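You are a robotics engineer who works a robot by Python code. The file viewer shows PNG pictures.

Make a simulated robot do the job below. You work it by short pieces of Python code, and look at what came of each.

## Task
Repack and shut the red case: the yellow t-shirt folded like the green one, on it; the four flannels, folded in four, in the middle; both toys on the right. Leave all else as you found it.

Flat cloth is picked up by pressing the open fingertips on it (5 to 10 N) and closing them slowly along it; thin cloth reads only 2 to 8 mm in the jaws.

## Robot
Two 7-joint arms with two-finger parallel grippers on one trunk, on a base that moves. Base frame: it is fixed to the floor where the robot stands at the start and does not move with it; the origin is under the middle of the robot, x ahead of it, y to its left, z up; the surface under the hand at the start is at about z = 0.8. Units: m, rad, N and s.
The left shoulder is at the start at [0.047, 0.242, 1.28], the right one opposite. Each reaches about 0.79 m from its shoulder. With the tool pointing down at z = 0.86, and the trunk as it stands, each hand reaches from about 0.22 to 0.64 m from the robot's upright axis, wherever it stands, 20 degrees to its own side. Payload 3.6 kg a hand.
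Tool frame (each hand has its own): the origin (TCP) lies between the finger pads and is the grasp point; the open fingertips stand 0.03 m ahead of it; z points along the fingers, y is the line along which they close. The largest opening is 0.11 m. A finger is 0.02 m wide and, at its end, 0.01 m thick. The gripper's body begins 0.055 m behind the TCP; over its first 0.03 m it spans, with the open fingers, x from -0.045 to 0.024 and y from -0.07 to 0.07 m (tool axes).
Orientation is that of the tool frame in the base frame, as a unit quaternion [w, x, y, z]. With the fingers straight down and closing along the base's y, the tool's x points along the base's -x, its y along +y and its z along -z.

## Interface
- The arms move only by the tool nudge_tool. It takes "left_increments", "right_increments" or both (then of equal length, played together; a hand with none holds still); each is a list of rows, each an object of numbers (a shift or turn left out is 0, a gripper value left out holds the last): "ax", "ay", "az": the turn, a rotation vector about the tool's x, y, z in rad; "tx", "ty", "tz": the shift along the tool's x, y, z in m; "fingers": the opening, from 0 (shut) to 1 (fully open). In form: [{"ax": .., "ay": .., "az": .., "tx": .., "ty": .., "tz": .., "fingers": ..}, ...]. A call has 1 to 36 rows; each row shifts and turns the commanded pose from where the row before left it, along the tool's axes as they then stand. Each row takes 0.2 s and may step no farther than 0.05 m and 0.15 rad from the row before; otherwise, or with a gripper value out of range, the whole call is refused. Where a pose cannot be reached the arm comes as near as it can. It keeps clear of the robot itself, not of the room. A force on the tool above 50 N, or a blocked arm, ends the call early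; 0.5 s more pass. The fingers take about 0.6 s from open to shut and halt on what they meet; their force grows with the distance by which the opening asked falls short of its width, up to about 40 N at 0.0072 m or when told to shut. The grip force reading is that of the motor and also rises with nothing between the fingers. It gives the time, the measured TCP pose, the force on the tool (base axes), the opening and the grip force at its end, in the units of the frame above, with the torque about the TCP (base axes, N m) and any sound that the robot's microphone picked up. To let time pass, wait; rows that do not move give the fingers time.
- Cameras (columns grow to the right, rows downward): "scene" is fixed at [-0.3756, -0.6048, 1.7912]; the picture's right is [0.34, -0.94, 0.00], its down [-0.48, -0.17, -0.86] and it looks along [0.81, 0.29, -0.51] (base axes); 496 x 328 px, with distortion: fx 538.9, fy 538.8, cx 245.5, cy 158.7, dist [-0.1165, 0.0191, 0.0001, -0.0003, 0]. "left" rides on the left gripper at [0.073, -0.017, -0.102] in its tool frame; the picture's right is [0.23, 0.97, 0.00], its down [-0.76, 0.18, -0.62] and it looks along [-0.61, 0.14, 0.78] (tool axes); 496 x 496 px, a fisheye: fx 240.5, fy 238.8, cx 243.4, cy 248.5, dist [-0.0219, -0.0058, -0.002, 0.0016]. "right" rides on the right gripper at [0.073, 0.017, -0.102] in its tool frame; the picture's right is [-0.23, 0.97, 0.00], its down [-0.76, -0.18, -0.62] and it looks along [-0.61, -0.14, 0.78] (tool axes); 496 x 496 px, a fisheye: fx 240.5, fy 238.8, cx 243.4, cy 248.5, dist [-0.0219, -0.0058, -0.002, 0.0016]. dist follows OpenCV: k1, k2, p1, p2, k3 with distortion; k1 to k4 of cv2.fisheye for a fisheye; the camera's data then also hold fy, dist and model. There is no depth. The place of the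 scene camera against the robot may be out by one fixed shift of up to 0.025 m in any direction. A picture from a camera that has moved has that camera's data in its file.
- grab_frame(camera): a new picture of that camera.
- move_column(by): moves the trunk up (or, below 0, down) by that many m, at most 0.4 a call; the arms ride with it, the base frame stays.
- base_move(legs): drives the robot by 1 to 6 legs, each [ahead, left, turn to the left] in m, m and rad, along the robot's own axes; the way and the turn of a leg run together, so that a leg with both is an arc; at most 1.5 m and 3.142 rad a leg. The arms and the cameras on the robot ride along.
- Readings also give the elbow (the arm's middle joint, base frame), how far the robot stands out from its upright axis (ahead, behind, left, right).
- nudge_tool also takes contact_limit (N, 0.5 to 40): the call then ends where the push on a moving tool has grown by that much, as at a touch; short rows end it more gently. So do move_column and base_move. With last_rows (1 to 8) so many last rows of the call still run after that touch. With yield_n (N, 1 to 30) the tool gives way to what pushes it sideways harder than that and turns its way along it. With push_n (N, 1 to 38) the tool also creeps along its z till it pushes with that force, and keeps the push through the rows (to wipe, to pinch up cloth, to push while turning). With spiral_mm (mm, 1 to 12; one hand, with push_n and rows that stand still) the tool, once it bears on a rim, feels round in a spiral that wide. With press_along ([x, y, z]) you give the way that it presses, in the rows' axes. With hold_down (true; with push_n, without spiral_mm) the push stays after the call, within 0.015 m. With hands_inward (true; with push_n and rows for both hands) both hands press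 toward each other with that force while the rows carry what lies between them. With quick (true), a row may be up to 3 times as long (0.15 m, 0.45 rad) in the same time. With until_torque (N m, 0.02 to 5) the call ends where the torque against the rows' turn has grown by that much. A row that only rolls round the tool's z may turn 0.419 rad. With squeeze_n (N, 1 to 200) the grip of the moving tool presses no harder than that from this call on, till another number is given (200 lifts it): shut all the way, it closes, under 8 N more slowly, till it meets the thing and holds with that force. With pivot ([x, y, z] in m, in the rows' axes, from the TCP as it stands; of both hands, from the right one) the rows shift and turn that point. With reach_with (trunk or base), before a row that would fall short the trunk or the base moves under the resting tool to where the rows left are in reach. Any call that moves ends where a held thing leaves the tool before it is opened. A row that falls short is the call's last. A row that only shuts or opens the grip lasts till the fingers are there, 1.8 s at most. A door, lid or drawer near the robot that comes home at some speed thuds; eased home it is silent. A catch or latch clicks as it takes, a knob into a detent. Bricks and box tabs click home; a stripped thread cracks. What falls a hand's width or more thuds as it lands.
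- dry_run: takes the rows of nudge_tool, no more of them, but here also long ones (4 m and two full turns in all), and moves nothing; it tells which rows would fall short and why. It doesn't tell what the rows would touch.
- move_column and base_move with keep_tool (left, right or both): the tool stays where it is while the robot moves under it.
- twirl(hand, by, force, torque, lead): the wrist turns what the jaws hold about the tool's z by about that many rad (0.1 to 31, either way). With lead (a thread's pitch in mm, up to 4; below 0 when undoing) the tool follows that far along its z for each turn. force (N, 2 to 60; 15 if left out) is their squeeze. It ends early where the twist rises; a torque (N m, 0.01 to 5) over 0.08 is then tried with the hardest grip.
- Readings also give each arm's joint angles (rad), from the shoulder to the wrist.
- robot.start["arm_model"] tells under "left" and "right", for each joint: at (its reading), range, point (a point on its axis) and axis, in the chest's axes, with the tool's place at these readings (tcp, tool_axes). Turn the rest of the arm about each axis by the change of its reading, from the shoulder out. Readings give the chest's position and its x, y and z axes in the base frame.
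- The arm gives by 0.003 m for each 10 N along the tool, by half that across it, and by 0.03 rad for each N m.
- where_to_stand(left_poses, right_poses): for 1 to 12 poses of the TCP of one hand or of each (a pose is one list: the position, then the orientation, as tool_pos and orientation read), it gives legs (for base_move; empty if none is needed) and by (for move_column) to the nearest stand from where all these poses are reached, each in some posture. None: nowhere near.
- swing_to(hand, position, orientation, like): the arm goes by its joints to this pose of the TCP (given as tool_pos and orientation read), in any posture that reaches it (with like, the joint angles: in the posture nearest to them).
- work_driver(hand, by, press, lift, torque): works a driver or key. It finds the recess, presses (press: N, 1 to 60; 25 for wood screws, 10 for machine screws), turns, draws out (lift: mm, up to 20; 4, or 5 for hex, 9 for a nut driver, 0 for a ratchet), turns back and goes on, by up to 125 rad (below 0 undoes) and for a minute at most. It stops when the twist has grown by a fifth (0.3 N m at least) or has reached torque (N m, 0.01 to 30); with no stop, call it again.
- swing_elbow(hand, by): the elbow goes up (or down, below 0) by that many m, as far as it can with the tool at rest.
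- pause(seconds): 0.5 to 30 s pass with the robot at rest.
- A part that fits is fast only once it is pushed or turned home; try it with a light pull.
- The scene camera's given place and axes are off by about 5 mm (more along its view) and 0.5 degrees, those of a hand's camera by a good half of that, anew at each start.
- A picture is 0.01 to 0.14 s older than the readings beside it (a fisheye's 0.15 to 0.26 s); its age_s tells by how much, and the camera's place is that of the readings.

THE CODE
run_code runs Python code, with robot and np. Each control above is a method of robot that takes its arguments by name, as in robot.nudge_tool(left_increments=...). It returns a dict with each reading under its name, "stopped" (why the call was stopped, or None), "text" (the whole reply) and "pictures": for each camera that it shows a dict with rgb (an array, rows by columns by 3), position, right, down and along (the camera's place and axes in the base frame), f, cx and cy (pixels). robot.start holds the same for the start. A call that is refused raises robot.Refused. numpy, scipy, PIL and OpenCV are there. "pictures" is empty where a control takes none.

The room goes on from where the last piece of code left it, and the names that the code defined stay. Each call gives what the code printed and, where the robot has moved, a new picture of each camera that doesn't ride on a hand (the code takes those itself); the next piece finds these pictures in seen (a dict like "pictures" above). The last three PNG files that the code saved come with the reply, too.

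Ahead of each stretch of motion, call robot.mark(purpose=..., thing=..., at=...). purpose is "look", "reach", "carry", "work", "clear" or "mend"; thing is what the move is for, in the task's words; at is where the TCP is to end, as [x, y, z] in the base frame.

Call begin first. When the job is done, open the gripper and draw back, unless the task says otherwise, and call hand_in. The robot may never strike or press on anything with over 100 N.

Request:
begin()

```text
The code runs in /workdir/runs/start0.
time_s: 0.0
left_tool_pos: [0.3466, -0.0451, 1.2428]
left_orientation: [0.003, -0.004, 1.0, -0.003]
left_contact_force: [0.0, 0.0, 0.0]
left_wrist_torque: [0.0, 0.0, 0.0]
left_finger_gap: 0.1101
left_gripper_force: 0.1
left_joint angles: [2.187, 0.101, -1.641, 1.7, -1.606, 1.799, -2.136]
left_elbow: [0.3169, 0.244, 1.4401]
right_tool_pos: [0.2579, -0.4004, 1.2661]
right_orientation: [0.001, 0.001, 1.0, -0.004]
right_contact_force: [0.0, 0.0, 0.0]
right_wrist_torque: [0.0, 0.0, 0.0]
right_finger_gap: 0.1101
right_gripper_force: 0.0
right_joint angles: [0.471, 2.525, -0.3, 2.236, 2.857, -1.504, 0.618]
right_elbow: [-0.0229, -0.4288, 1.522]
trunk travel left (down, up): [-0.395, 0.368]
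robot x, y, heading: [0.0001, 0.0018, 0.0]
stands out: [0.41, 0.28, 0.31, 0.5]
chest position: [0.0277, -0.0002, 1.2816]
chest axes: [[0.9971, 0.0, -0.0761], [0.0, 1.0, 0.0002], [0.0761, -0.0002, 0.9971]]
at 0 s; pictures: scene
```

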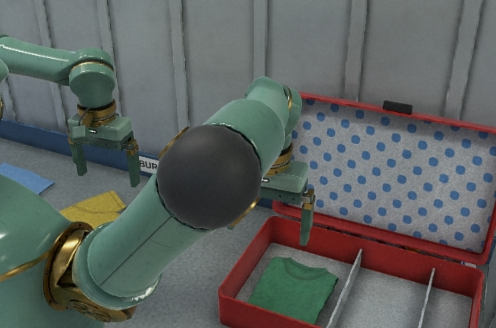

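```python
from PIL import Image
import cv2
print(robot.start.keys())
def save(p,name,scale=2):
    im=Image.fromarray(p['rgb'].astype(np.uint8))
    im=im.resize((im.width*scale,im.height*scale),Image.LANCZOS)
    im.save(name)
P={}
for c in ['scene','left','right']:
    r=robot.grab_frame(camera=c)
    p=r['pictures'][c]
    P[c]=p
    print(c,{k:v for k,v in p.items() if k!='rgb'})
    save(p,c+'.png')
print(robot.start['arm_model'])
print(robot.start['text'])
```

```text
dict_keys(['stopped', 'text', 'time_s', 'left_tool_pos', 'left_orientation', 'left_contact_force', 'left_wrist_torque', 'left_finger_gap', 'left_gripper_force', 'left_joint angles', 'left_elbow', 'right_tool_pos', 'right_orientation', 'right_contact_force', 'right_wrist_torque', 'right_finger_gap', 'right_gripper_force', 'right_joint angles', 'right_elbow', 'trunk travel left (down, up)', 'robot x, y, heading', 'stands out', 'chest position', 'chest axes', 'pictures', 'arm_model'])
scene {'position': array([-0.3756, -0.6048,  1.7912]), 'right': array([ 0.3351, -0.9422,  0.    ]), 'down': array([-0.4828, -0.1717, -0.8587]), 'along': array([ 0.8091,  0.2878, -0.5124]), 'f': 538.9, 'cx': 245.5, 'cy': 158.7, 'fy': 538.8, 'dist': array([-1.165e-01,  1.910e-02,  1.000e-04, -3.000e-04,  0.000e+00]), 'model': 'radial', 'age_s': 0.055}
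left {'position': array([ 0.2734, -0.0621,  1.3438]), 'right': array([-0.2329,  0.9725, -0.0048]), 'down': array([0.7578, 0.1846, 0.6258]), 'along': array([ 0.6095,  0.1421, -0.78  ]), 'f': 240.5, 'cx': 243.4, 'cy': 248.5, 'fy': 238.8, 'dist': array([-0.0219, -0.0058, -0.002 ,  0.0016]), 'model': 'fisheye', 'age_s': 0.245}
right {'position': array([ 0.1848, -0.3818,  1.3674]), 'right': array([ 0.2289,  0.9735, -0.0072]), 'down': array([ 0.7602, -0.1741,  0.626 ]), 'along': array([ 0.608 , -0.1488, -0.7799]), 'f': 240.5, 'cx': 243.4, 'cy': 248.5, 'fy': 238.8, 'dist': array([-0.0219, -0.0058, -0.002 ,  0.0016]), 'model': 'fisheye', 'age_s': 0.215}
{'left': {'at': [2.18707, 0.10088, -1.64096, 1.70047, -1.60553, 1.79996, -2.13698], 'range': [[-1.15192, 2.96706], [-0.40143, 2.56563], [-2.56563, 2.56563], [0.03491, 2.51327], [-2.86234, 2.86234], [-2.86234, 2.86234], [-3.00197, 3.00197]], 'point': [[0.0196, 0.1739, 0.0002], [0.0196, 0.2419, 0.0002], [0.0955, 0.2514, 0.054], [0.2764, 0.2444, 0.1797], [0.3018, 0.1517, 0.1896], [0.3051, -0.0436, 0.1752], [0.3095, -0.0439, 0.1204]], 'axis': [[0.0, -1.0, 0.0002], [-0.5783, 0.0002, 0.8158], [-0.8117, -0.1008, -0.5753], [0.5711, 0.0696, -0.8179], [-0.0165, 0.9972, 0.0734], [0.6849, 0.4721, 0.5551], [-0.0813, 0.0054, 0.9967]], 'slides': [False, False, False, False, False, False, False], 'tcp': [0.3205, -0.0446, -0.0141], 'tool_axes': [[-0.9967, -0.0066, -0.0812], [-0.0061, 1.0, -0.006], [0.0813, -0.0054, -0.9967]]}, 'right': {'at': [0.47106, 2.52549, -0.29932, 2.23612, 2.85763, -1.50447, 0.61802], 'range': [[-1.15192, 2.96706], [-0.40143, 2.56563], [-2.56563, 2.56563], [0.03491, 2.51327], [-2.86234, 2.86234], [-2.86234, 2.86234], [-3.00197, 3.00197]], 'point': [[0.0196, -0.1734, 0.0003], [0.0196, -0.2415, 0.0003], [-0.0151, -0.2955, 0.0684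], [-0.069, -0.4287, 0.2354], [0.0276, -0.4309, 0.2363], [0.2155, -0.3981, 0.1918], [0.2198, -0.3987, 0.137]], 'axis': [[0.0, -1.0, 0.0002], [-0.8909, -0.0001, -0.4542], [-0.3707, -0.5777, 0.7273], [0.012, 0.78, 0.6257], [0.9594, 0.1673, -0.227], [0.5382, -0.711, -0.4526], [0.0784, -0.0096, -0.9969]], 'slides': [False, False, False, False, False, False, False], 'tcp': [0.2304, -0.4, 0.0024], 'tool_axes': [[-0.9969, 0.001, -0.0784], [0.0018, 1.0, -0.0095], [0.0784, -0.0096, -0.9969]]}}
time_s: 0.0
left_tool_pos: [0.3466, -0.0451, 1.2428]
left_orientation: [0.003, -0.004, 1.0, -0.003]
left_contact_force: [0.0, 0.0, 0.0]
left_wrist_torque: [0.0, 0.0, 0.0]
left_finger_gap: 0.1101
left_gripper_force: 0.1
left_joint angles: [2.187, 0.101, -1.641, 1.7, -1.606, 1.799, -2.136]
left_elbow: [0.3169, 0.244, 1.4401]
right_tool_pos: [0.2579, -0.4004, 1.2661]
right_orientation: [0.001, 0.001, 1.0, -0.004]
right_contact_force: [0.0, 0.0, 0.0]
right_wrist_torque: [0.0, 0.0, 0.0]
right_finger_gap: 0.1101
right_gripper_force: 0.0
right_joint angles: [0.471, 2.525, -0.3, 2.236, 2.857, -1.504, 0.618]
right_elbow: [-0.0229, -0.4288, 1.522]
trunk travel left (down, up): [-0.395, 0.368]
robot x, y, heading: [0.0001, 0.0018, 0.0]
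stands out: [0.41, 0.28, 0.31, 0.5]
chest position: [0.0277, -0.0002, 1.2816]
chest axes: [[0.9971, 0.0, -0.0761], [0.0, 1.0, 0.0002], [0.0761, -0.0002, 0.9971]]
at 0 s; pictures: scene.png, left.png, right.png
```

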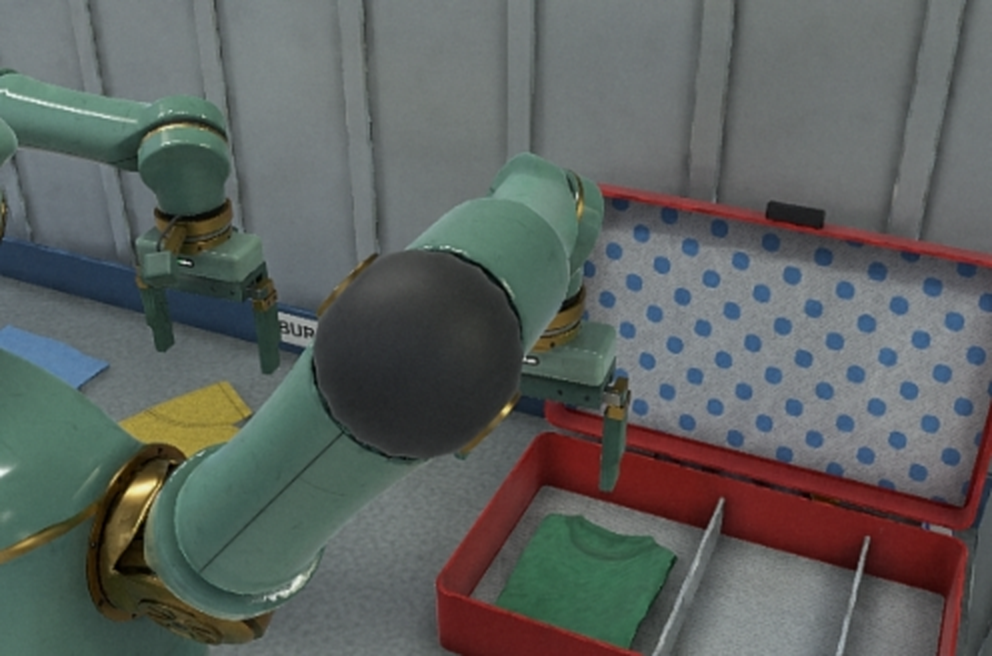

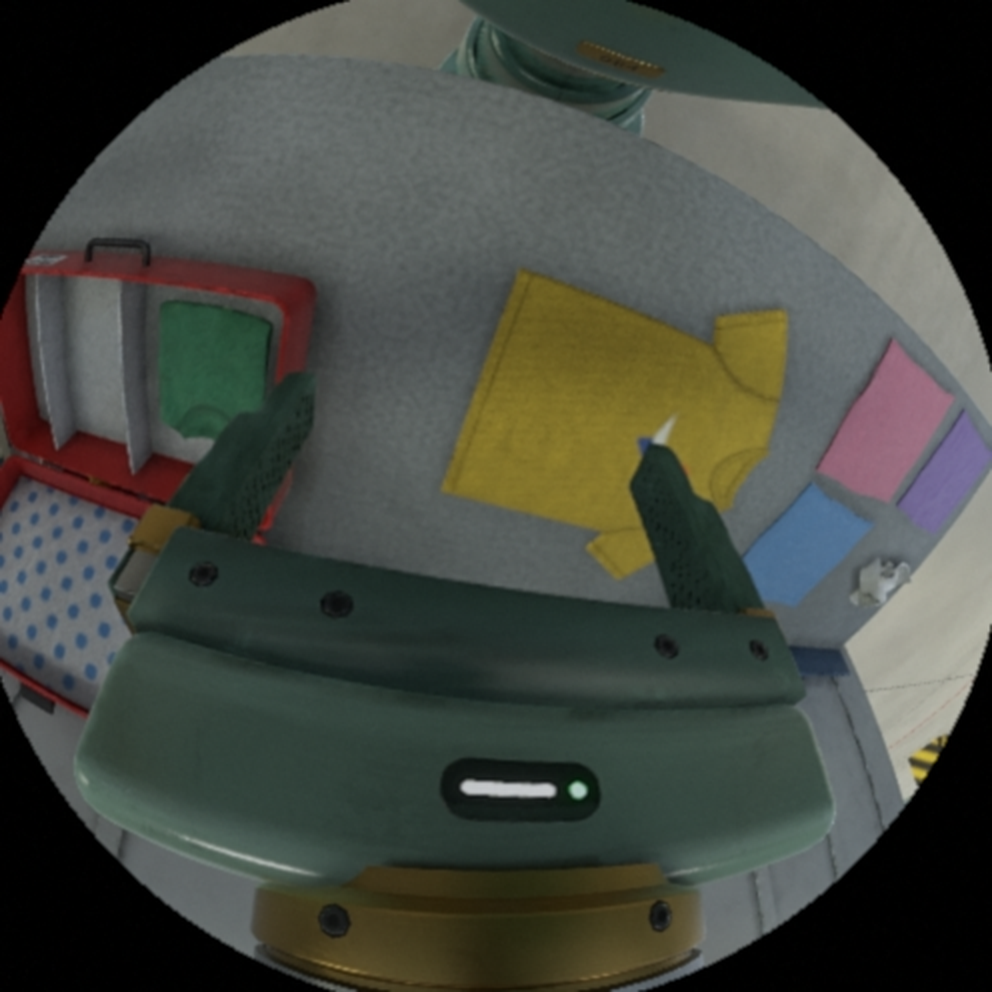

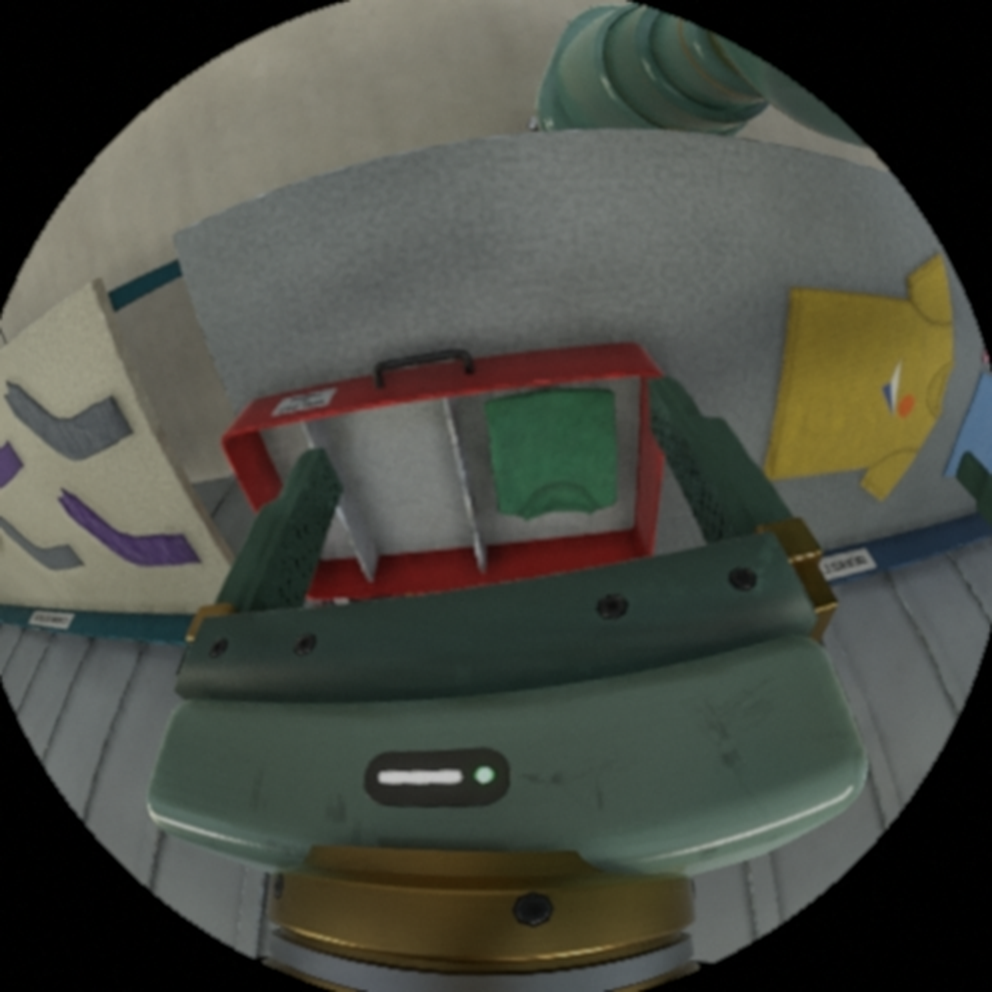

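```python
import numpy as np, cv2
from scipy.spatial.transform import Rotation as Rot
def proj(p,X):
    X=np.asarray(X,float); sh=X.shape[:-1]; X=X.reshape(-1,3)
    d=X-p['position']
    x=d@p['right'];y=d@p['down'];z=d@p['along']
    k=p['dist']
    if p['model']=='fisheye':
        r=np.hypot(x,y); th=np.arctan2(r,z)
        td=th*(1+k[0]*th**2+k[1]*th**4+k[2]*th**6+k[3]*th**8)
        s=td/np.maximum(r,1e-9)
        u=p['f']*x*s+p['cx']; v=p['fy']*y*s+p['cy']
        bad=th>1.3
    else:
        a=x/z;b=y/z;r2=a*a+b*b
        c=1+k[0]*r2+k[1]*r2**2+k[4]*r2**3
        u=p['f']*(a*c+2*k[2]*a*b+k[3]*(r2+2*a*a))+p['cx']
        v=p['fy']*(b*c+k[2]*(r2+2*b*b)+2*k[3]*a*b)+p['cy']
        bad=(z<0)|(r2>1)
    u=np.where(bad,-1000,u);v=np.where(bad,-1000,v)
    return np.stack([u,v],-1).reshape(sh+(2,))
def ray(p,u,v):
    K=np.array([[p['f'],0,p['cx']],[0,p['fy'],p['cy']],[0,0,1]])
    pt=np.array([[[u,v]]],float)
    if p['model']=='fisheye':
        a=(u-p['cx'])/p['f'];b=(v-p['cy'])/p['fy'];td=np.hypot(a,b);th=td;k=p['dist']
        for i in range(30):
            th=td/(1+k[0]*th**2+k[1]*th**4+k[2]*th**6+k[3]*th**8)
        s=np.sin(th)/max(td,1e-9)
        d=a*s*p['right']+b*s*p['down']+np.cos(th)*p['along']
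    else:
        a,b=cv2.undistortPoints(pt,K,np.array(p['dist']))[0,0]
        d=a*p['right']+b*p['down']+p['along']
    return d/np.linalg.norm(d)
def onz(p,u,v,z=0.8):
    d=ray(p,u,v);t=(z-p['position'][2])/d[2]
    return p['position']+t*d
def tri(*obs):
    A=np.zeros((3,3));b=np.zeros(3)
    for p,u,v in obs:
        d=ray(p,u,v);M=np.eye(3)-np.outer(d,d);A+=M;b+=M@p['position']
    X=np.linalg.solve(A,b)
    res=[np.linalg.norm(np.cross(X-p['position'],ray(p,u,v))) for p,u,v in obs]
    return X,res
def ortho(p,xr,yr,z=0.8,res=0.001,name=None,grid=0.05,gain=1.0,pts=None):
    xs=np.arange(xr[1],xr[0],-res);ys=np.arange(yr[1],yr[0],-res)
    XX,YY=np.meshgrid(xs,ys,indexing='ij')
    uv=proj(p,np.stack([XX,YY,np.full_like(XX,z)],-1)).astype(np.float32)
    im=cv2.remap(p['rgb'].astype(np.uint8),uv[...,0],uv[...,1],cv2.INTER_CUBIC)
    im=np.clip(im.astype(float)*gain,0,255).astype(np.uint8)
    raw=im.copy()
    if grid:
        ov=im.copy()
        for x in np.arange(np.ceil(xr[0]/grid)*grid,xr[1],grid):
            i=int(round((xr[1]-x)/res));cv2.line(ov,(0,i),(im.shape[1],i),(255,255,255),1)
        for y in np.arange(np.ceil(yr[0]/grid)*grid,yr[1],grid):
            j=int(round((yr[1]-y)/res));cv2.line(ov,(j,0),(j,im.shape[0]),(255,255,255),1)
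        im=cv2.addWeighted(ov,0.2,im,0.8,0)
        for x in np.arange(np.ceil(xr[0]/grid)*grid,xr[1],grid):
            i=int(round((xr[1]-x)/res));cv2.putText(im,'%.2f'%x,(0,i+4),0,0.4,(0,255,255),1)
        for y in np.arange(np.ceil(yr[0]/grid)*grid,yr[1],grid):
            j=int(round((yr[1]-y)/res));cv2.putText(im,'%.2f'%y,(j-16,12),0,0.4,(0,255,255),1)
    if pts is not None:
        for q in pts:
            cv2.circle(im,(int(round((yr[1]-q[1])/res)),int(round((xr[1]-q[0])/res))),3,(255,0,0),-1)
    if name: Image.fromarray(im).save(name)
    return raw
P0=dict(P)
ortho(P['left'],(0.0,1.0),(-0.4,1.3),0.8,0.00125,'ol.png',grid=0.1,gain=1.3)
ortho(P['right'],(0.0,1.0),(-1.2,0.5),0.8,0.00125,'or.png',grid=0.1,gain=1.3)
ortho(P['scene'],(0.2,1.1),(-0.9,0.9),0.8,0.00125,'os.png',grid=0.1,gain=1.3)
```

```text
at 0 s; pictures: ol.png, or.png, os.png
```

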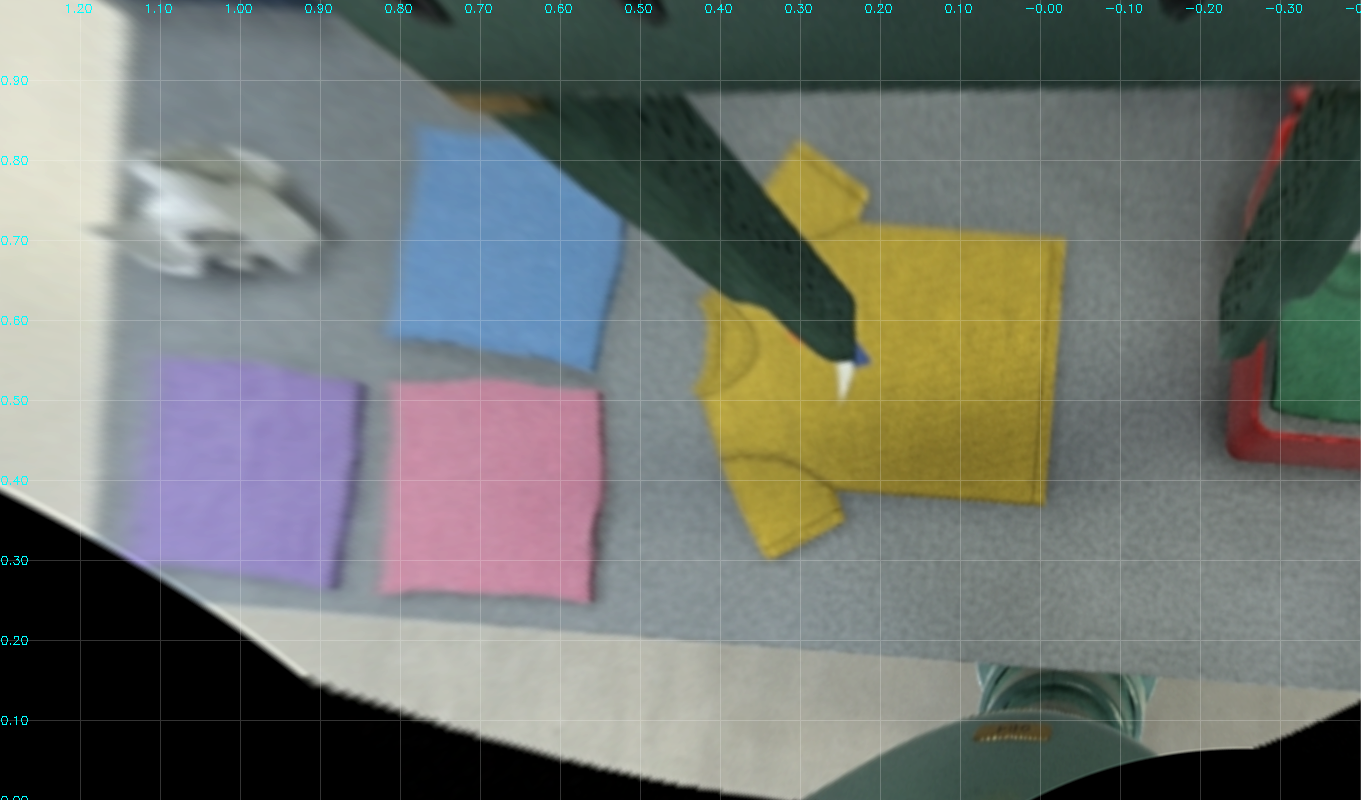

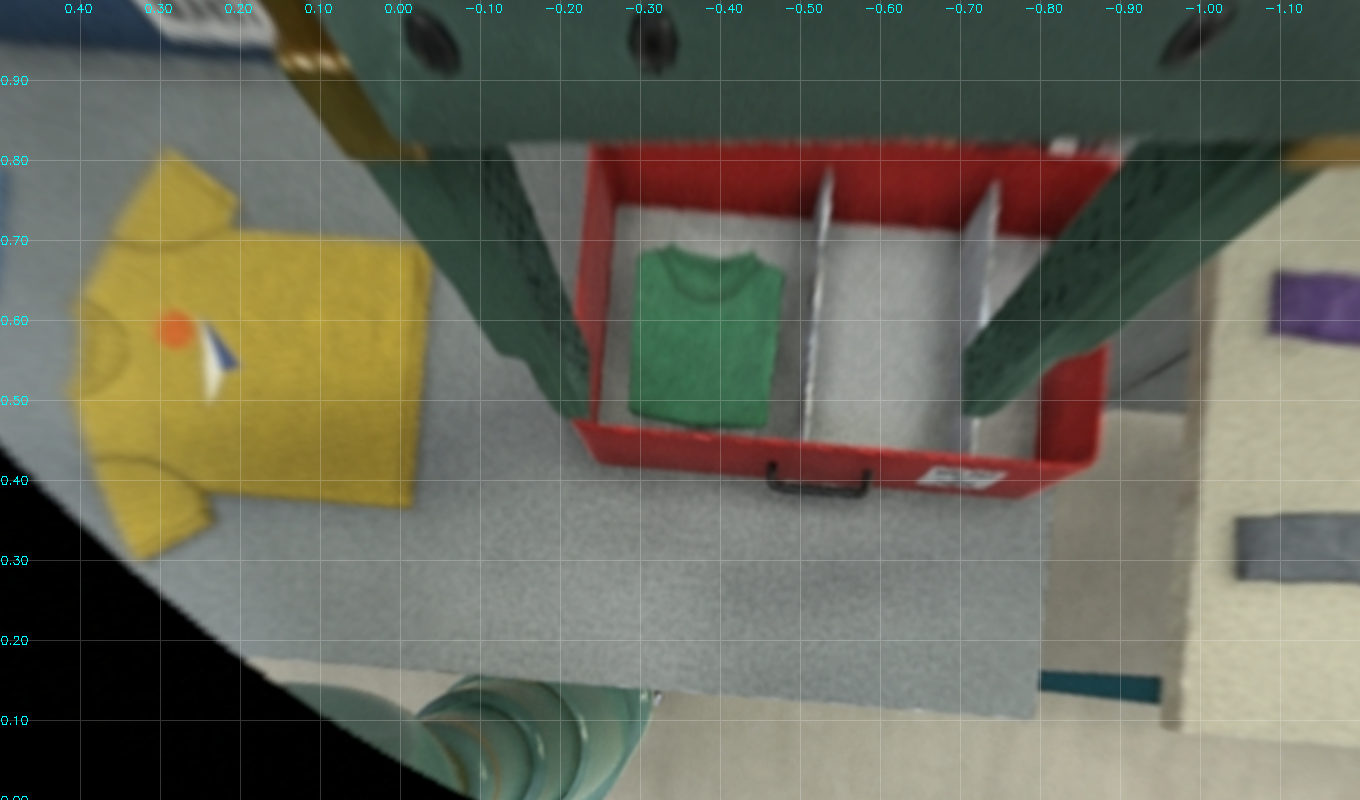

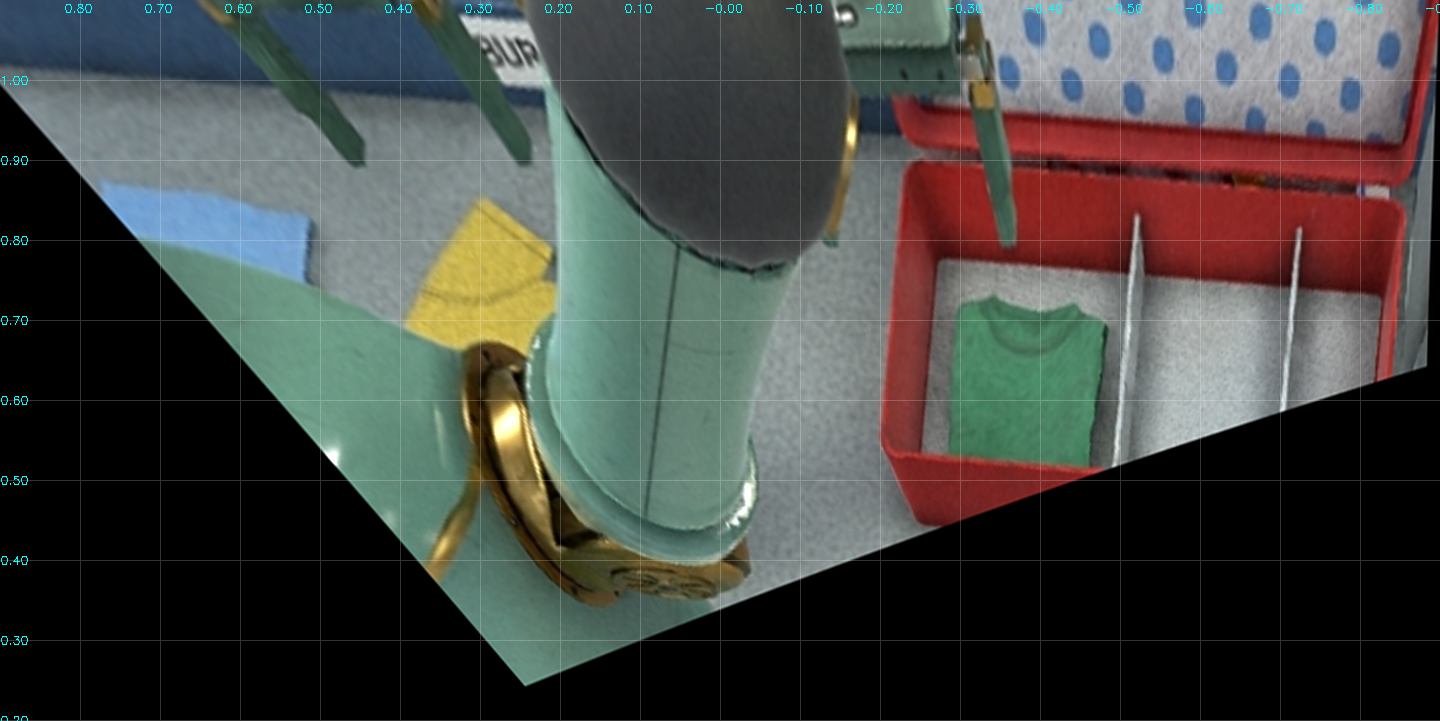

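```python
def crop(p,box,name,s=6,gain=1.0):
    im=Image.fromarray(np.clip(p['rgb'].astype(float)*gain,0,255).astype(np.uint8)).crop(box)
    im=im.resize((im.width*s,im.height*s),Image.BICUBIC);im.save(name)
crop(P['scene'],(260,190,496,328),'a.png',6,1.3)
crop(P['left'],(340,150,496,350),'b.png',6,1.3)
crop(P['left'],(0,100,180,370),'c.png',5,1.4)
```

```text
at 0 s; pictures: a.png, b.png, c.png
```

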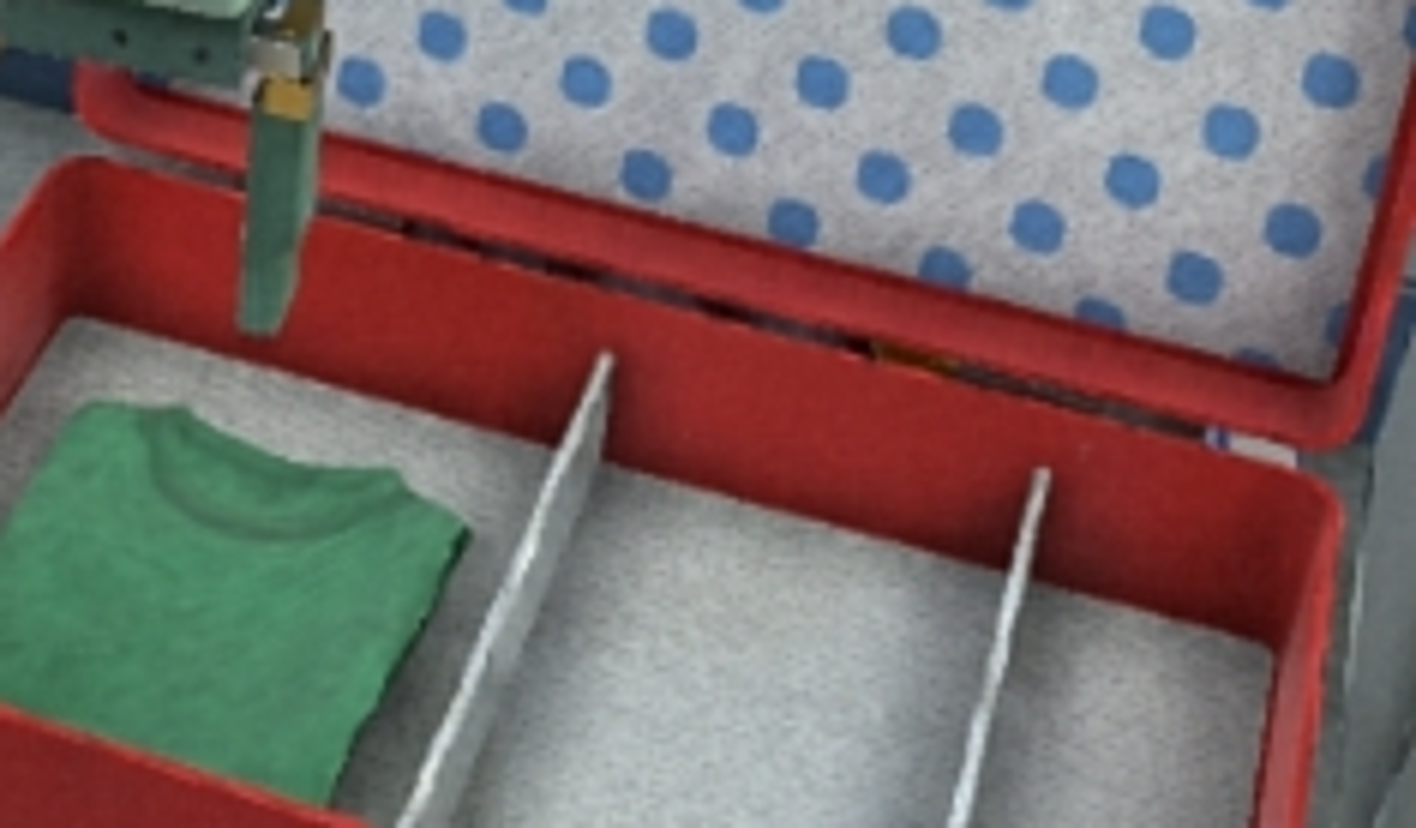

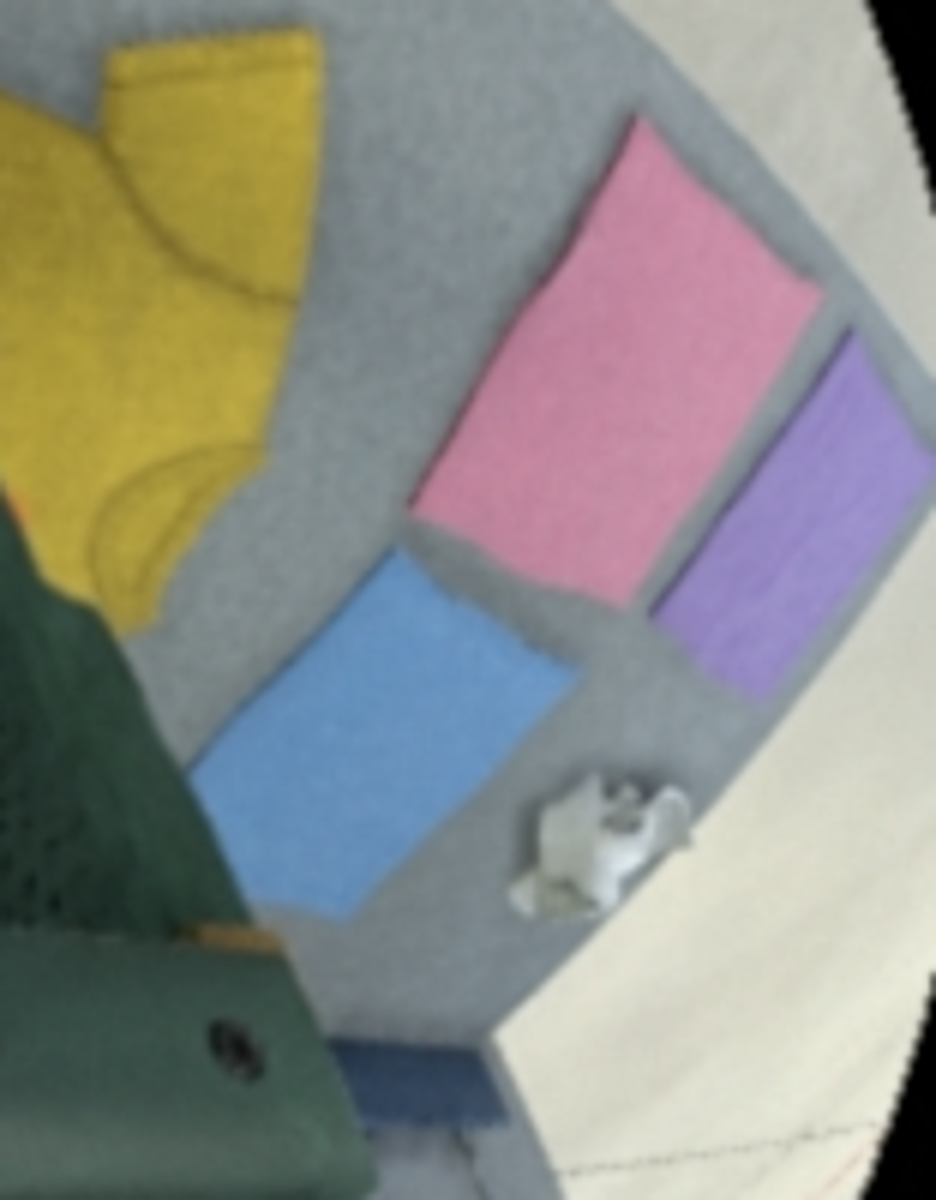

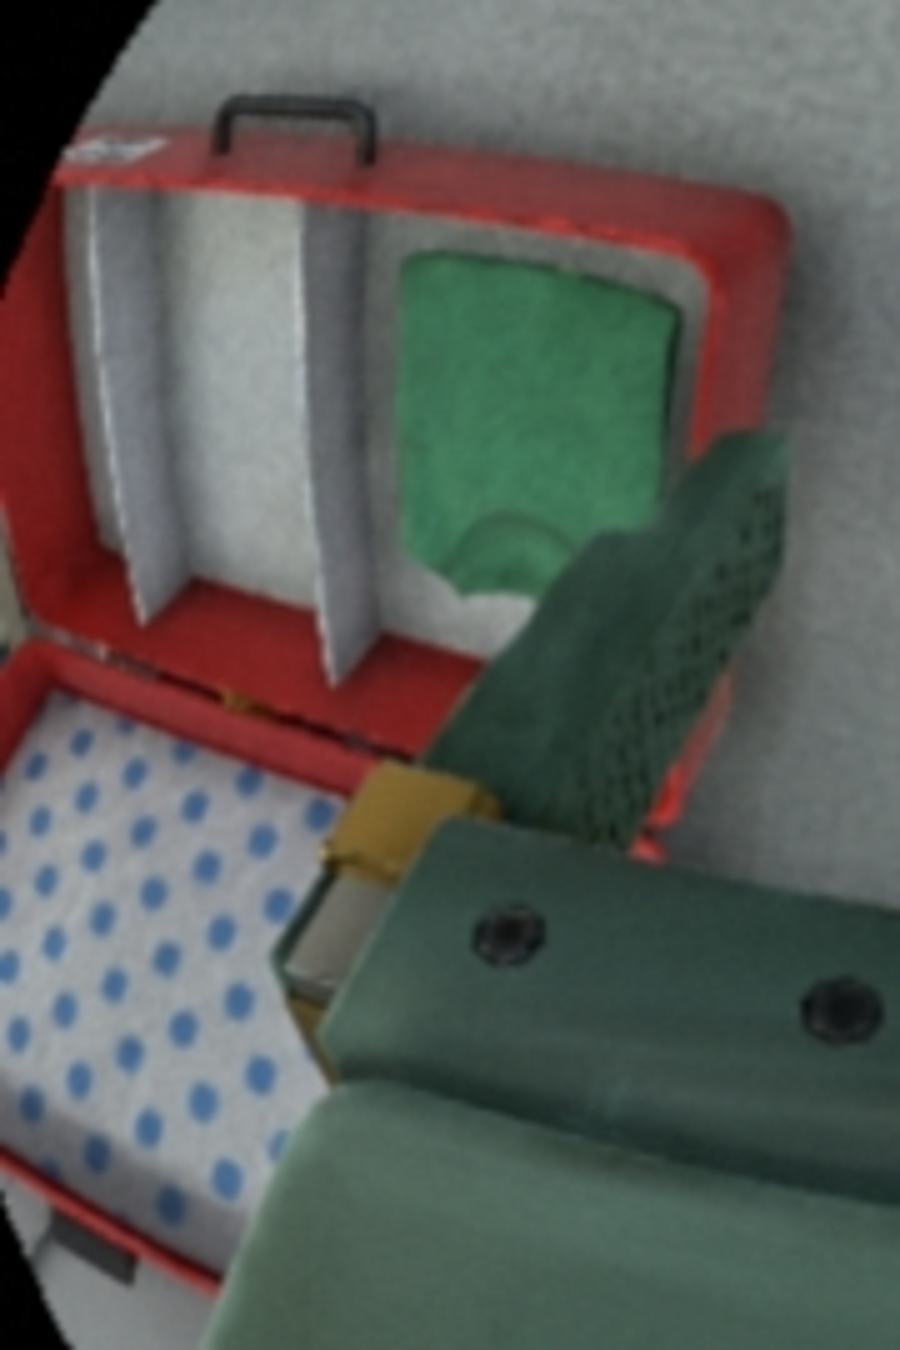

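```python
from scipy.spatial.transform import Slerp
S=dict(robot.start)
def q2R(q): return Rot.from_quat([q[1],q[2],q[3],q[0]])
def R2q(R):
    q=R.as_quat();return [float(q[3]),float(q[0]),float(q[1]),float(q[2])]
def pose(h,s=None):
    s=s or S
    return np.array(s[h+'_tool_pos'],float),q2R(s[h+'_orientation'])
RD=Rot.from_matrix(np.diag([-1.,1,-1]))
def ori(yaw=0,tilt=0,tdir=0):
    # tool down, turned by yaw (deg) about base z; then fingers lean by tilt (deg) toward base direction tdir (deg)
    a=np.radians(tdir);ax=np.array([np.sin(a),-np.cos(a),0])
    return Rot.from_rotvec(ax*np.radians(tilt))*Rot.from_euler('z',yaw,degrees=True)*RD
def tcp_from_tip(tip,R): return np.array(tip,float)-0.03*R.apply([0,0,1])
def PL(p,R): return [float(v) for v in p]+R2q(R)
print(ori(0,30,0).apply([0,0,1]))
# table edge
for c,pts in [('left',[(215,28),(322,67),(400,126),(470,205)]),('right',[(88,118),(150,93),(260,67),(400,76)])]:
    for u,v in pts: print(c,onz(P[c],u,v,0.79).round(3))
for x,t in [(0.6,0),(0.7,0),(0.7,30),(0.8,30),(0.8,45),(0.85,0)]:
    R=ori(0,t,0)
    r=robot.where_to_stand(left_poses=[PL(tcp_from_tip([x,0.25,0.79],R),R)])
    print(x,t,r['text'])
```

```text
[ 0.5        0.        -0.8660254]
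left [ 0.136 -0.159  0.79 ]
left [0.167 0.086 0.79 ]
left [0.217 0.334 0.79 ]
left [0.3   0.816 0.79 ]
right [ 0.106 -0.793  0.79 ]
right [ 0.123 -0.599  0.79 ]
right [ 0.138 -0.337  0.79 ]
right [0.172 0.026 0.79 ]
0.6 0 legs: [[0.075, 0.0, 0.0]]
by: -0.1
0.7 0 legs: [[0.075, 0.075, 0.0], [0.0, 0.0, -0.524]]
by: -0.1
0.7 30 legs: [[0.075, 0.0, 0.0]]
by: -0.1
0.8 30 legs: [[0.075, 0.075, 0.0], [0.0, 0.0, -0.524]]
by: -0.1
0.8 45 legs: []
by: -0.3
0.85 0 legs: [[0.075, 0.225, 0.0], [0.0, 0.0, -1.047]]
by: -0.1
at 0 s; pictures: scene
```

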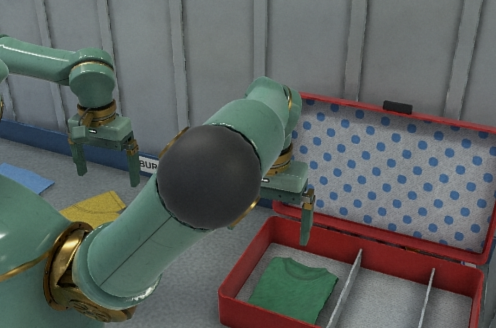

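```python
from scipy.optimize import least_squares
AM=robot.start['arm_model']
def chest(s=None):
    s=s or S
    return np.array(s['chest position'],float),np.array(s['chest axes'],float).T
def fk_c(h,q):
    m=AM[h];R=np.eye(3);t=np.zeros(3);pts=[]
    for i in range(7):
        p=np.array(m['point'][i]);a=np.array(m['axis'][i]);a=a/np.linalg.norm(a)
        pts.append(R@p+t)
        Ri=Rot.from_rotvec(a*(q[i]-m['at'][i])).as_matrix()
        t=R@(p-Ri@p)+t;R=R@Ri
    return R@np.array(m['tcp'])+t,R@np.array(m['tool_axes']).T,np.array(pts)
def fk(h,q,ch=None):
    c,C=ch or chest()
    p,R,pts=fk_c(h,q)
    return C@p+c,C@R,pts@C.T+c
for h in ['left','right']:
    p,R,pts=fk(h,S[h+'_joint angles']);print(h,p.round(4),R.round(3),pts.round(3))
def ik(h,p,R,q0,ch=None):
    rg=np.array(AM[h]['range']);q0=np.clip(q0,rg[:,0]+1e-3,rg[:,1]-1e-3)
    def f(q):
        a,b,_=fk(h,q,ch)
        return np.r_[a-p,0.3*Rot.from_matrix(b@R.as_matrix().T).as_rotvec(),0.002*(q-q0)]
    r=least_squares(f,q0,bounds=(rg[:,0],rg[:,1]),max_nfev=60)
    return r.x,np.linalg.norm(r.fun[:6])
def rows_for(h,way,start=None,step=0.045,astep=0.13,n=None):
    # way: list of (pos,Rot,fingers or None[,nrows]); straight segments
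    p,R=start or pose(h);out=[]
    for w in way:
        p1,R1,f=np.array(w[0],float),w[1],w[2]
        rv=(R.inv()*R1).as_rotvec()
        k=w[3] if len(w)>3 else max(1,int(np.ceil(max(np.linalg.norm(p1-p)/step,np.linalg.norm(rv)/astep))))
        p0,R0=p,R
        for i in range(1,k+1):
            pn=p0+(p1-p0)*i/k;Rn=R0*Rot.from_rotvec(rv*i/k)
            d=R.inv().apply(pn-p);a=(R.inv()*Rn).as_rotvec()
            row=dict(tx=d[0],ty=d[1],tz=d[2],ax=a[0],ay=a[1],az=a[2])
            if f is not None: row['fingers']=f
            out.append({kk:float(v) for kk,v in row.items()});p,R=pn,Rn
    return out
for x,t in [(0.55,0),(0.62,0),(0.7,0),(0.7,30),(0.8,45)]:
    R=ori(0,t,0)
    r=robot.dry_run(left_increments=rows_for('left',[(tcp_from_tip([x,0.25,0.79],R),R,None,1)]))
    print(x,t,r['text'])
```

```text
left [ 0.3465 -0.0449  1.2432] [[-1.    -0.008  0.006]
 [-0.008  1.    -0.006]
 [-0.006 -0.006 -1.   ]] [[ 0.047  0.174  1.28 ]
 [ 0.047  0.242  1.28 ]
 [ 0.127  0.251  1.328]
 [ 0.317  0.244  1.44 ]
 [ 0.343  0.152  1.448]
 [ 0.345 -0.044  1.433]
 [ 0.346 -0.044  1.378]]
right [ 0.2577 -0.4003  1.2662] [[-1.     0.001  0.002]
 [ 0.001  1.    -0.009]
 [-0.002 -0.009 -1.   ]] [[ 0.047 -0.174  1.28 ]
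 [ 0.047 -0.242  1.28 ]
 [ 0.018 -0.296  1.351]
 [-0.023 -0.429  1.521]
 [ 0.073 -0.431  1.515]
 [ 0.257 -0.399  1.456]
 [ 0.257 -0.399  1.401]]
0.55 0 every row is in reach
0.62 0 left hand would fall short: row 1 (row 1: joint 7 at its end (1 is at the shoulder); short by 0.075 m and 0.0 rad; the last pose is in reach with the trunk moved by -0.15 m; with reach_with the robot looks for a place from which the rows are in reach)
0.7 0 left hand would fall short: row 1 (row 1: joint 7 at its end (1 is at the shoulder); short by 0.172 m and 0.0 rad; the last pose is in reach with the trunk moved by -0.3 m; with reach_with the robot looks for a place from which the rows are in reach)
0.7 30 left hand would fall short: row 1 (row 1: joint 7 at its end (1 is at the shoulder); short by 0.023 m and 0.017 rad; the last pose is in reach with the trunk moved by -0.1 m; with reach_with the robot looks for a place from which the rows are in reach)
0.8 45 left hand would fall short: row 1 (row 1: the arm is stretched; short by 0.106 m and 0.122 rad; the last pose is in reach with the trunk moved by -0.2 m; with reach_with the robot looks for a place from which the rows are in reach)
at 0 s; pictures: scene
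```

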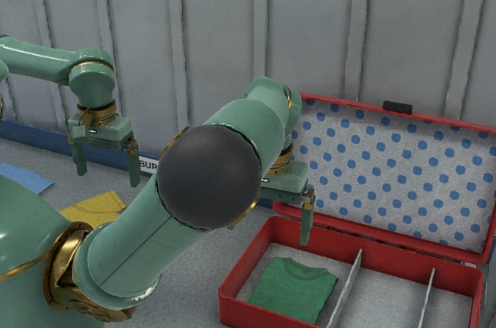

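```python
c0,C0=chest()
chL=(c0+np.array([0.03,0,-0.13]),Rot.from_euler('y',0.15).as_matrix())
rng=np.random.default_rng(0)
def sols(h,p,R,ch,N=40):
    rg=np.array(AM[h]['range']);out=[]
    for i in range(N):
        q,e=ik(h,np.array(p),R,rng.uniform(rg[:,0],rg[:,1]),ch)
        if e<1e-3: out.append(q)
    return out
for h,sg in [('left',1),('right',-1)]:
    ss=sols(h,[0.42,0.18*sg,0.83],ori(0),chL,40)
    ss.sort(key=lambda q:(q[5]>0,fk(h,q,chL)[2][3][2]))
    for q in ss: print(h,q.round(2),fk(h,q,chL)[2][3].round(2))
```

```text
left [ 0.62  0.46 -0.62  2.01  2.02 -2.86  2.14] [0.23 0.36 0.9 ]
left [ 0.91  0.69 -1.01  2.01  1.81 -2.24  1.89] [0.27 0.42 0.97]
left [ 1.18  0.77 -1.36  2.01  1.78 -1.92  1.82] [0.29 0.44 1.03]
left [ 1.36  0.78 -1.57  2.01  1.77 -1.75  1.79] [0.3  0.44 1.06]
left [ 1.37  0.78 -1.58  2.01  1.77 -1.74  1.78] [0.3  0.44 1.07]
left [ 1.41  0.78 -1.63  2.01  1.77 -1.7   1.78] [0.31 0.44 1.07]
left [ 1.59  0.76 -1.86  2.01  1.76 -1.52  1.74] [0.32 0.44 1.11]
left [-1.15  2.57  0.78  2.01  1.79 -1.05  1.65] [0.35 0.39 1.2 ]
left [-1.15  2.57  0.78  2.01  1.79 -1.05  1.65] [0.35 0.39 1.2 ]
left [ 0.62  0.46 -0.62  2.01  2.57  2.86  2.68] [0.23 0.36 0.9 ]
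left [ 1.45  0.78 -1.67  2.01 -2.38  1.66 -2.38] [0.31 0.44 1.08]
left [-1.15  2.57  0.78  2.01 -1.91  1.05 -2.06] [0.35 0.39 1.2 ]
left [-1.15  2.57  0.78  2.01 -1.91  1.05 -2.06] [0.35 0.39 1.2 ]
left [ 1.99  0.57 -2.37  2.01 -1.91  1.04 -2.05] [0.35 0.39 1.2 ]
left [ 2.13  0.42 -2.57  2.01 -1.72  0.8  -1.98] [0.35 0.35 1.24]
right [ 0.97  0.71 -1.09  2.01  1.8  -2.16  1.87] [ 0.27 -0.43  0.99]
right [ 1.46  0.78 -1.69  2.01  1.77 -1.66  1.77] [ 0.31 -0.44  1.08]
right [ 1.79  0.7  -2.09  2.01  1.77 -1.32  1.71] [ 0.33 -0.42  1.15]
right [ 2.08  0.48 -2.5   2.01  1.81 -0.89  1.61] [ 0.35 -0.37  1.23]
right [ 2.12  0.42 -2.57  2.01  1.83 -0.8   1.58] [ 0.35 -0.35  1.24]
right [ 0.62  0.46 -0.62  2.01  2.57  2.86  2.68] [ 0.23 -0.36  0.9 ]
right [ 0.69  0.53 -0.72  2.01  2.86  2.64  2.97] [ 0.24 -0.38  0.92]
right [ 0.69  0.53 -0.72  2.01  2.86  2.64  2.97] [ 0.24 -0.38  0.92]
right [ 1.87  0.66 -2.2   2.01 -2.04  1.22 -2.13] [ 0.34 -0.41  1.17]
right [ 2.09  0.47 -2.51  2.01 -1.78  0.87 -2.  ] [ 0.35 -0.37  1.23]
right [ 2.12  0.42 -2.57  2.01 -1.72  0.8  -1.98] [ 0.35 -0.35  1.24]
right [ 2.12  0.42 -2.57  2.01 -1.72  0.8  -1.98] [ 0.35 -0.35  1.24]
at 0 s; pictures: none, as the robot has not moved
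```

```python
a=ortho(P['right'],(0.40,0.80),(-0.58,-0.20),0.805,0.0007,'a.png',grid=0.05,gain=1.6)
b=ortho(P['scene'],(0.45,0.85),(-0.58,-0.20),0.805,0.0007,'b.png',grid=0.05,gain=1.6)
c=ortho(P['left'],(0.40,0.80),(-0.58,-0.20),0.805,0.0007,'c.png',grid=0.05,gain=1.6)
def hcat(names,out):
    ims=[Image.open(n) for n in names];W=sum(i.width for i in ims);H=max(i.height for i in ims)
    o=Image.new('RGB',(W,H));x=0
    for i in ims:o.paste(i,(x,0));x+=i.width
    o.save(out)
hcat(['a.png','b.png','c.png'],'g.png')
ortho(P['left'],(0.25,0.88),(-0.08,0.5),0.79,0.0007,'y1.png',grid=0.05,gain=1.3)
ortho(P['right'],(0.25,0.88),(-0.08,0.5),0.79,0.0007,'y2.png',grid=0.05,gain=1.3)
```

```text
at 0 s; pictures: g.png, y1.png, y2.png
```

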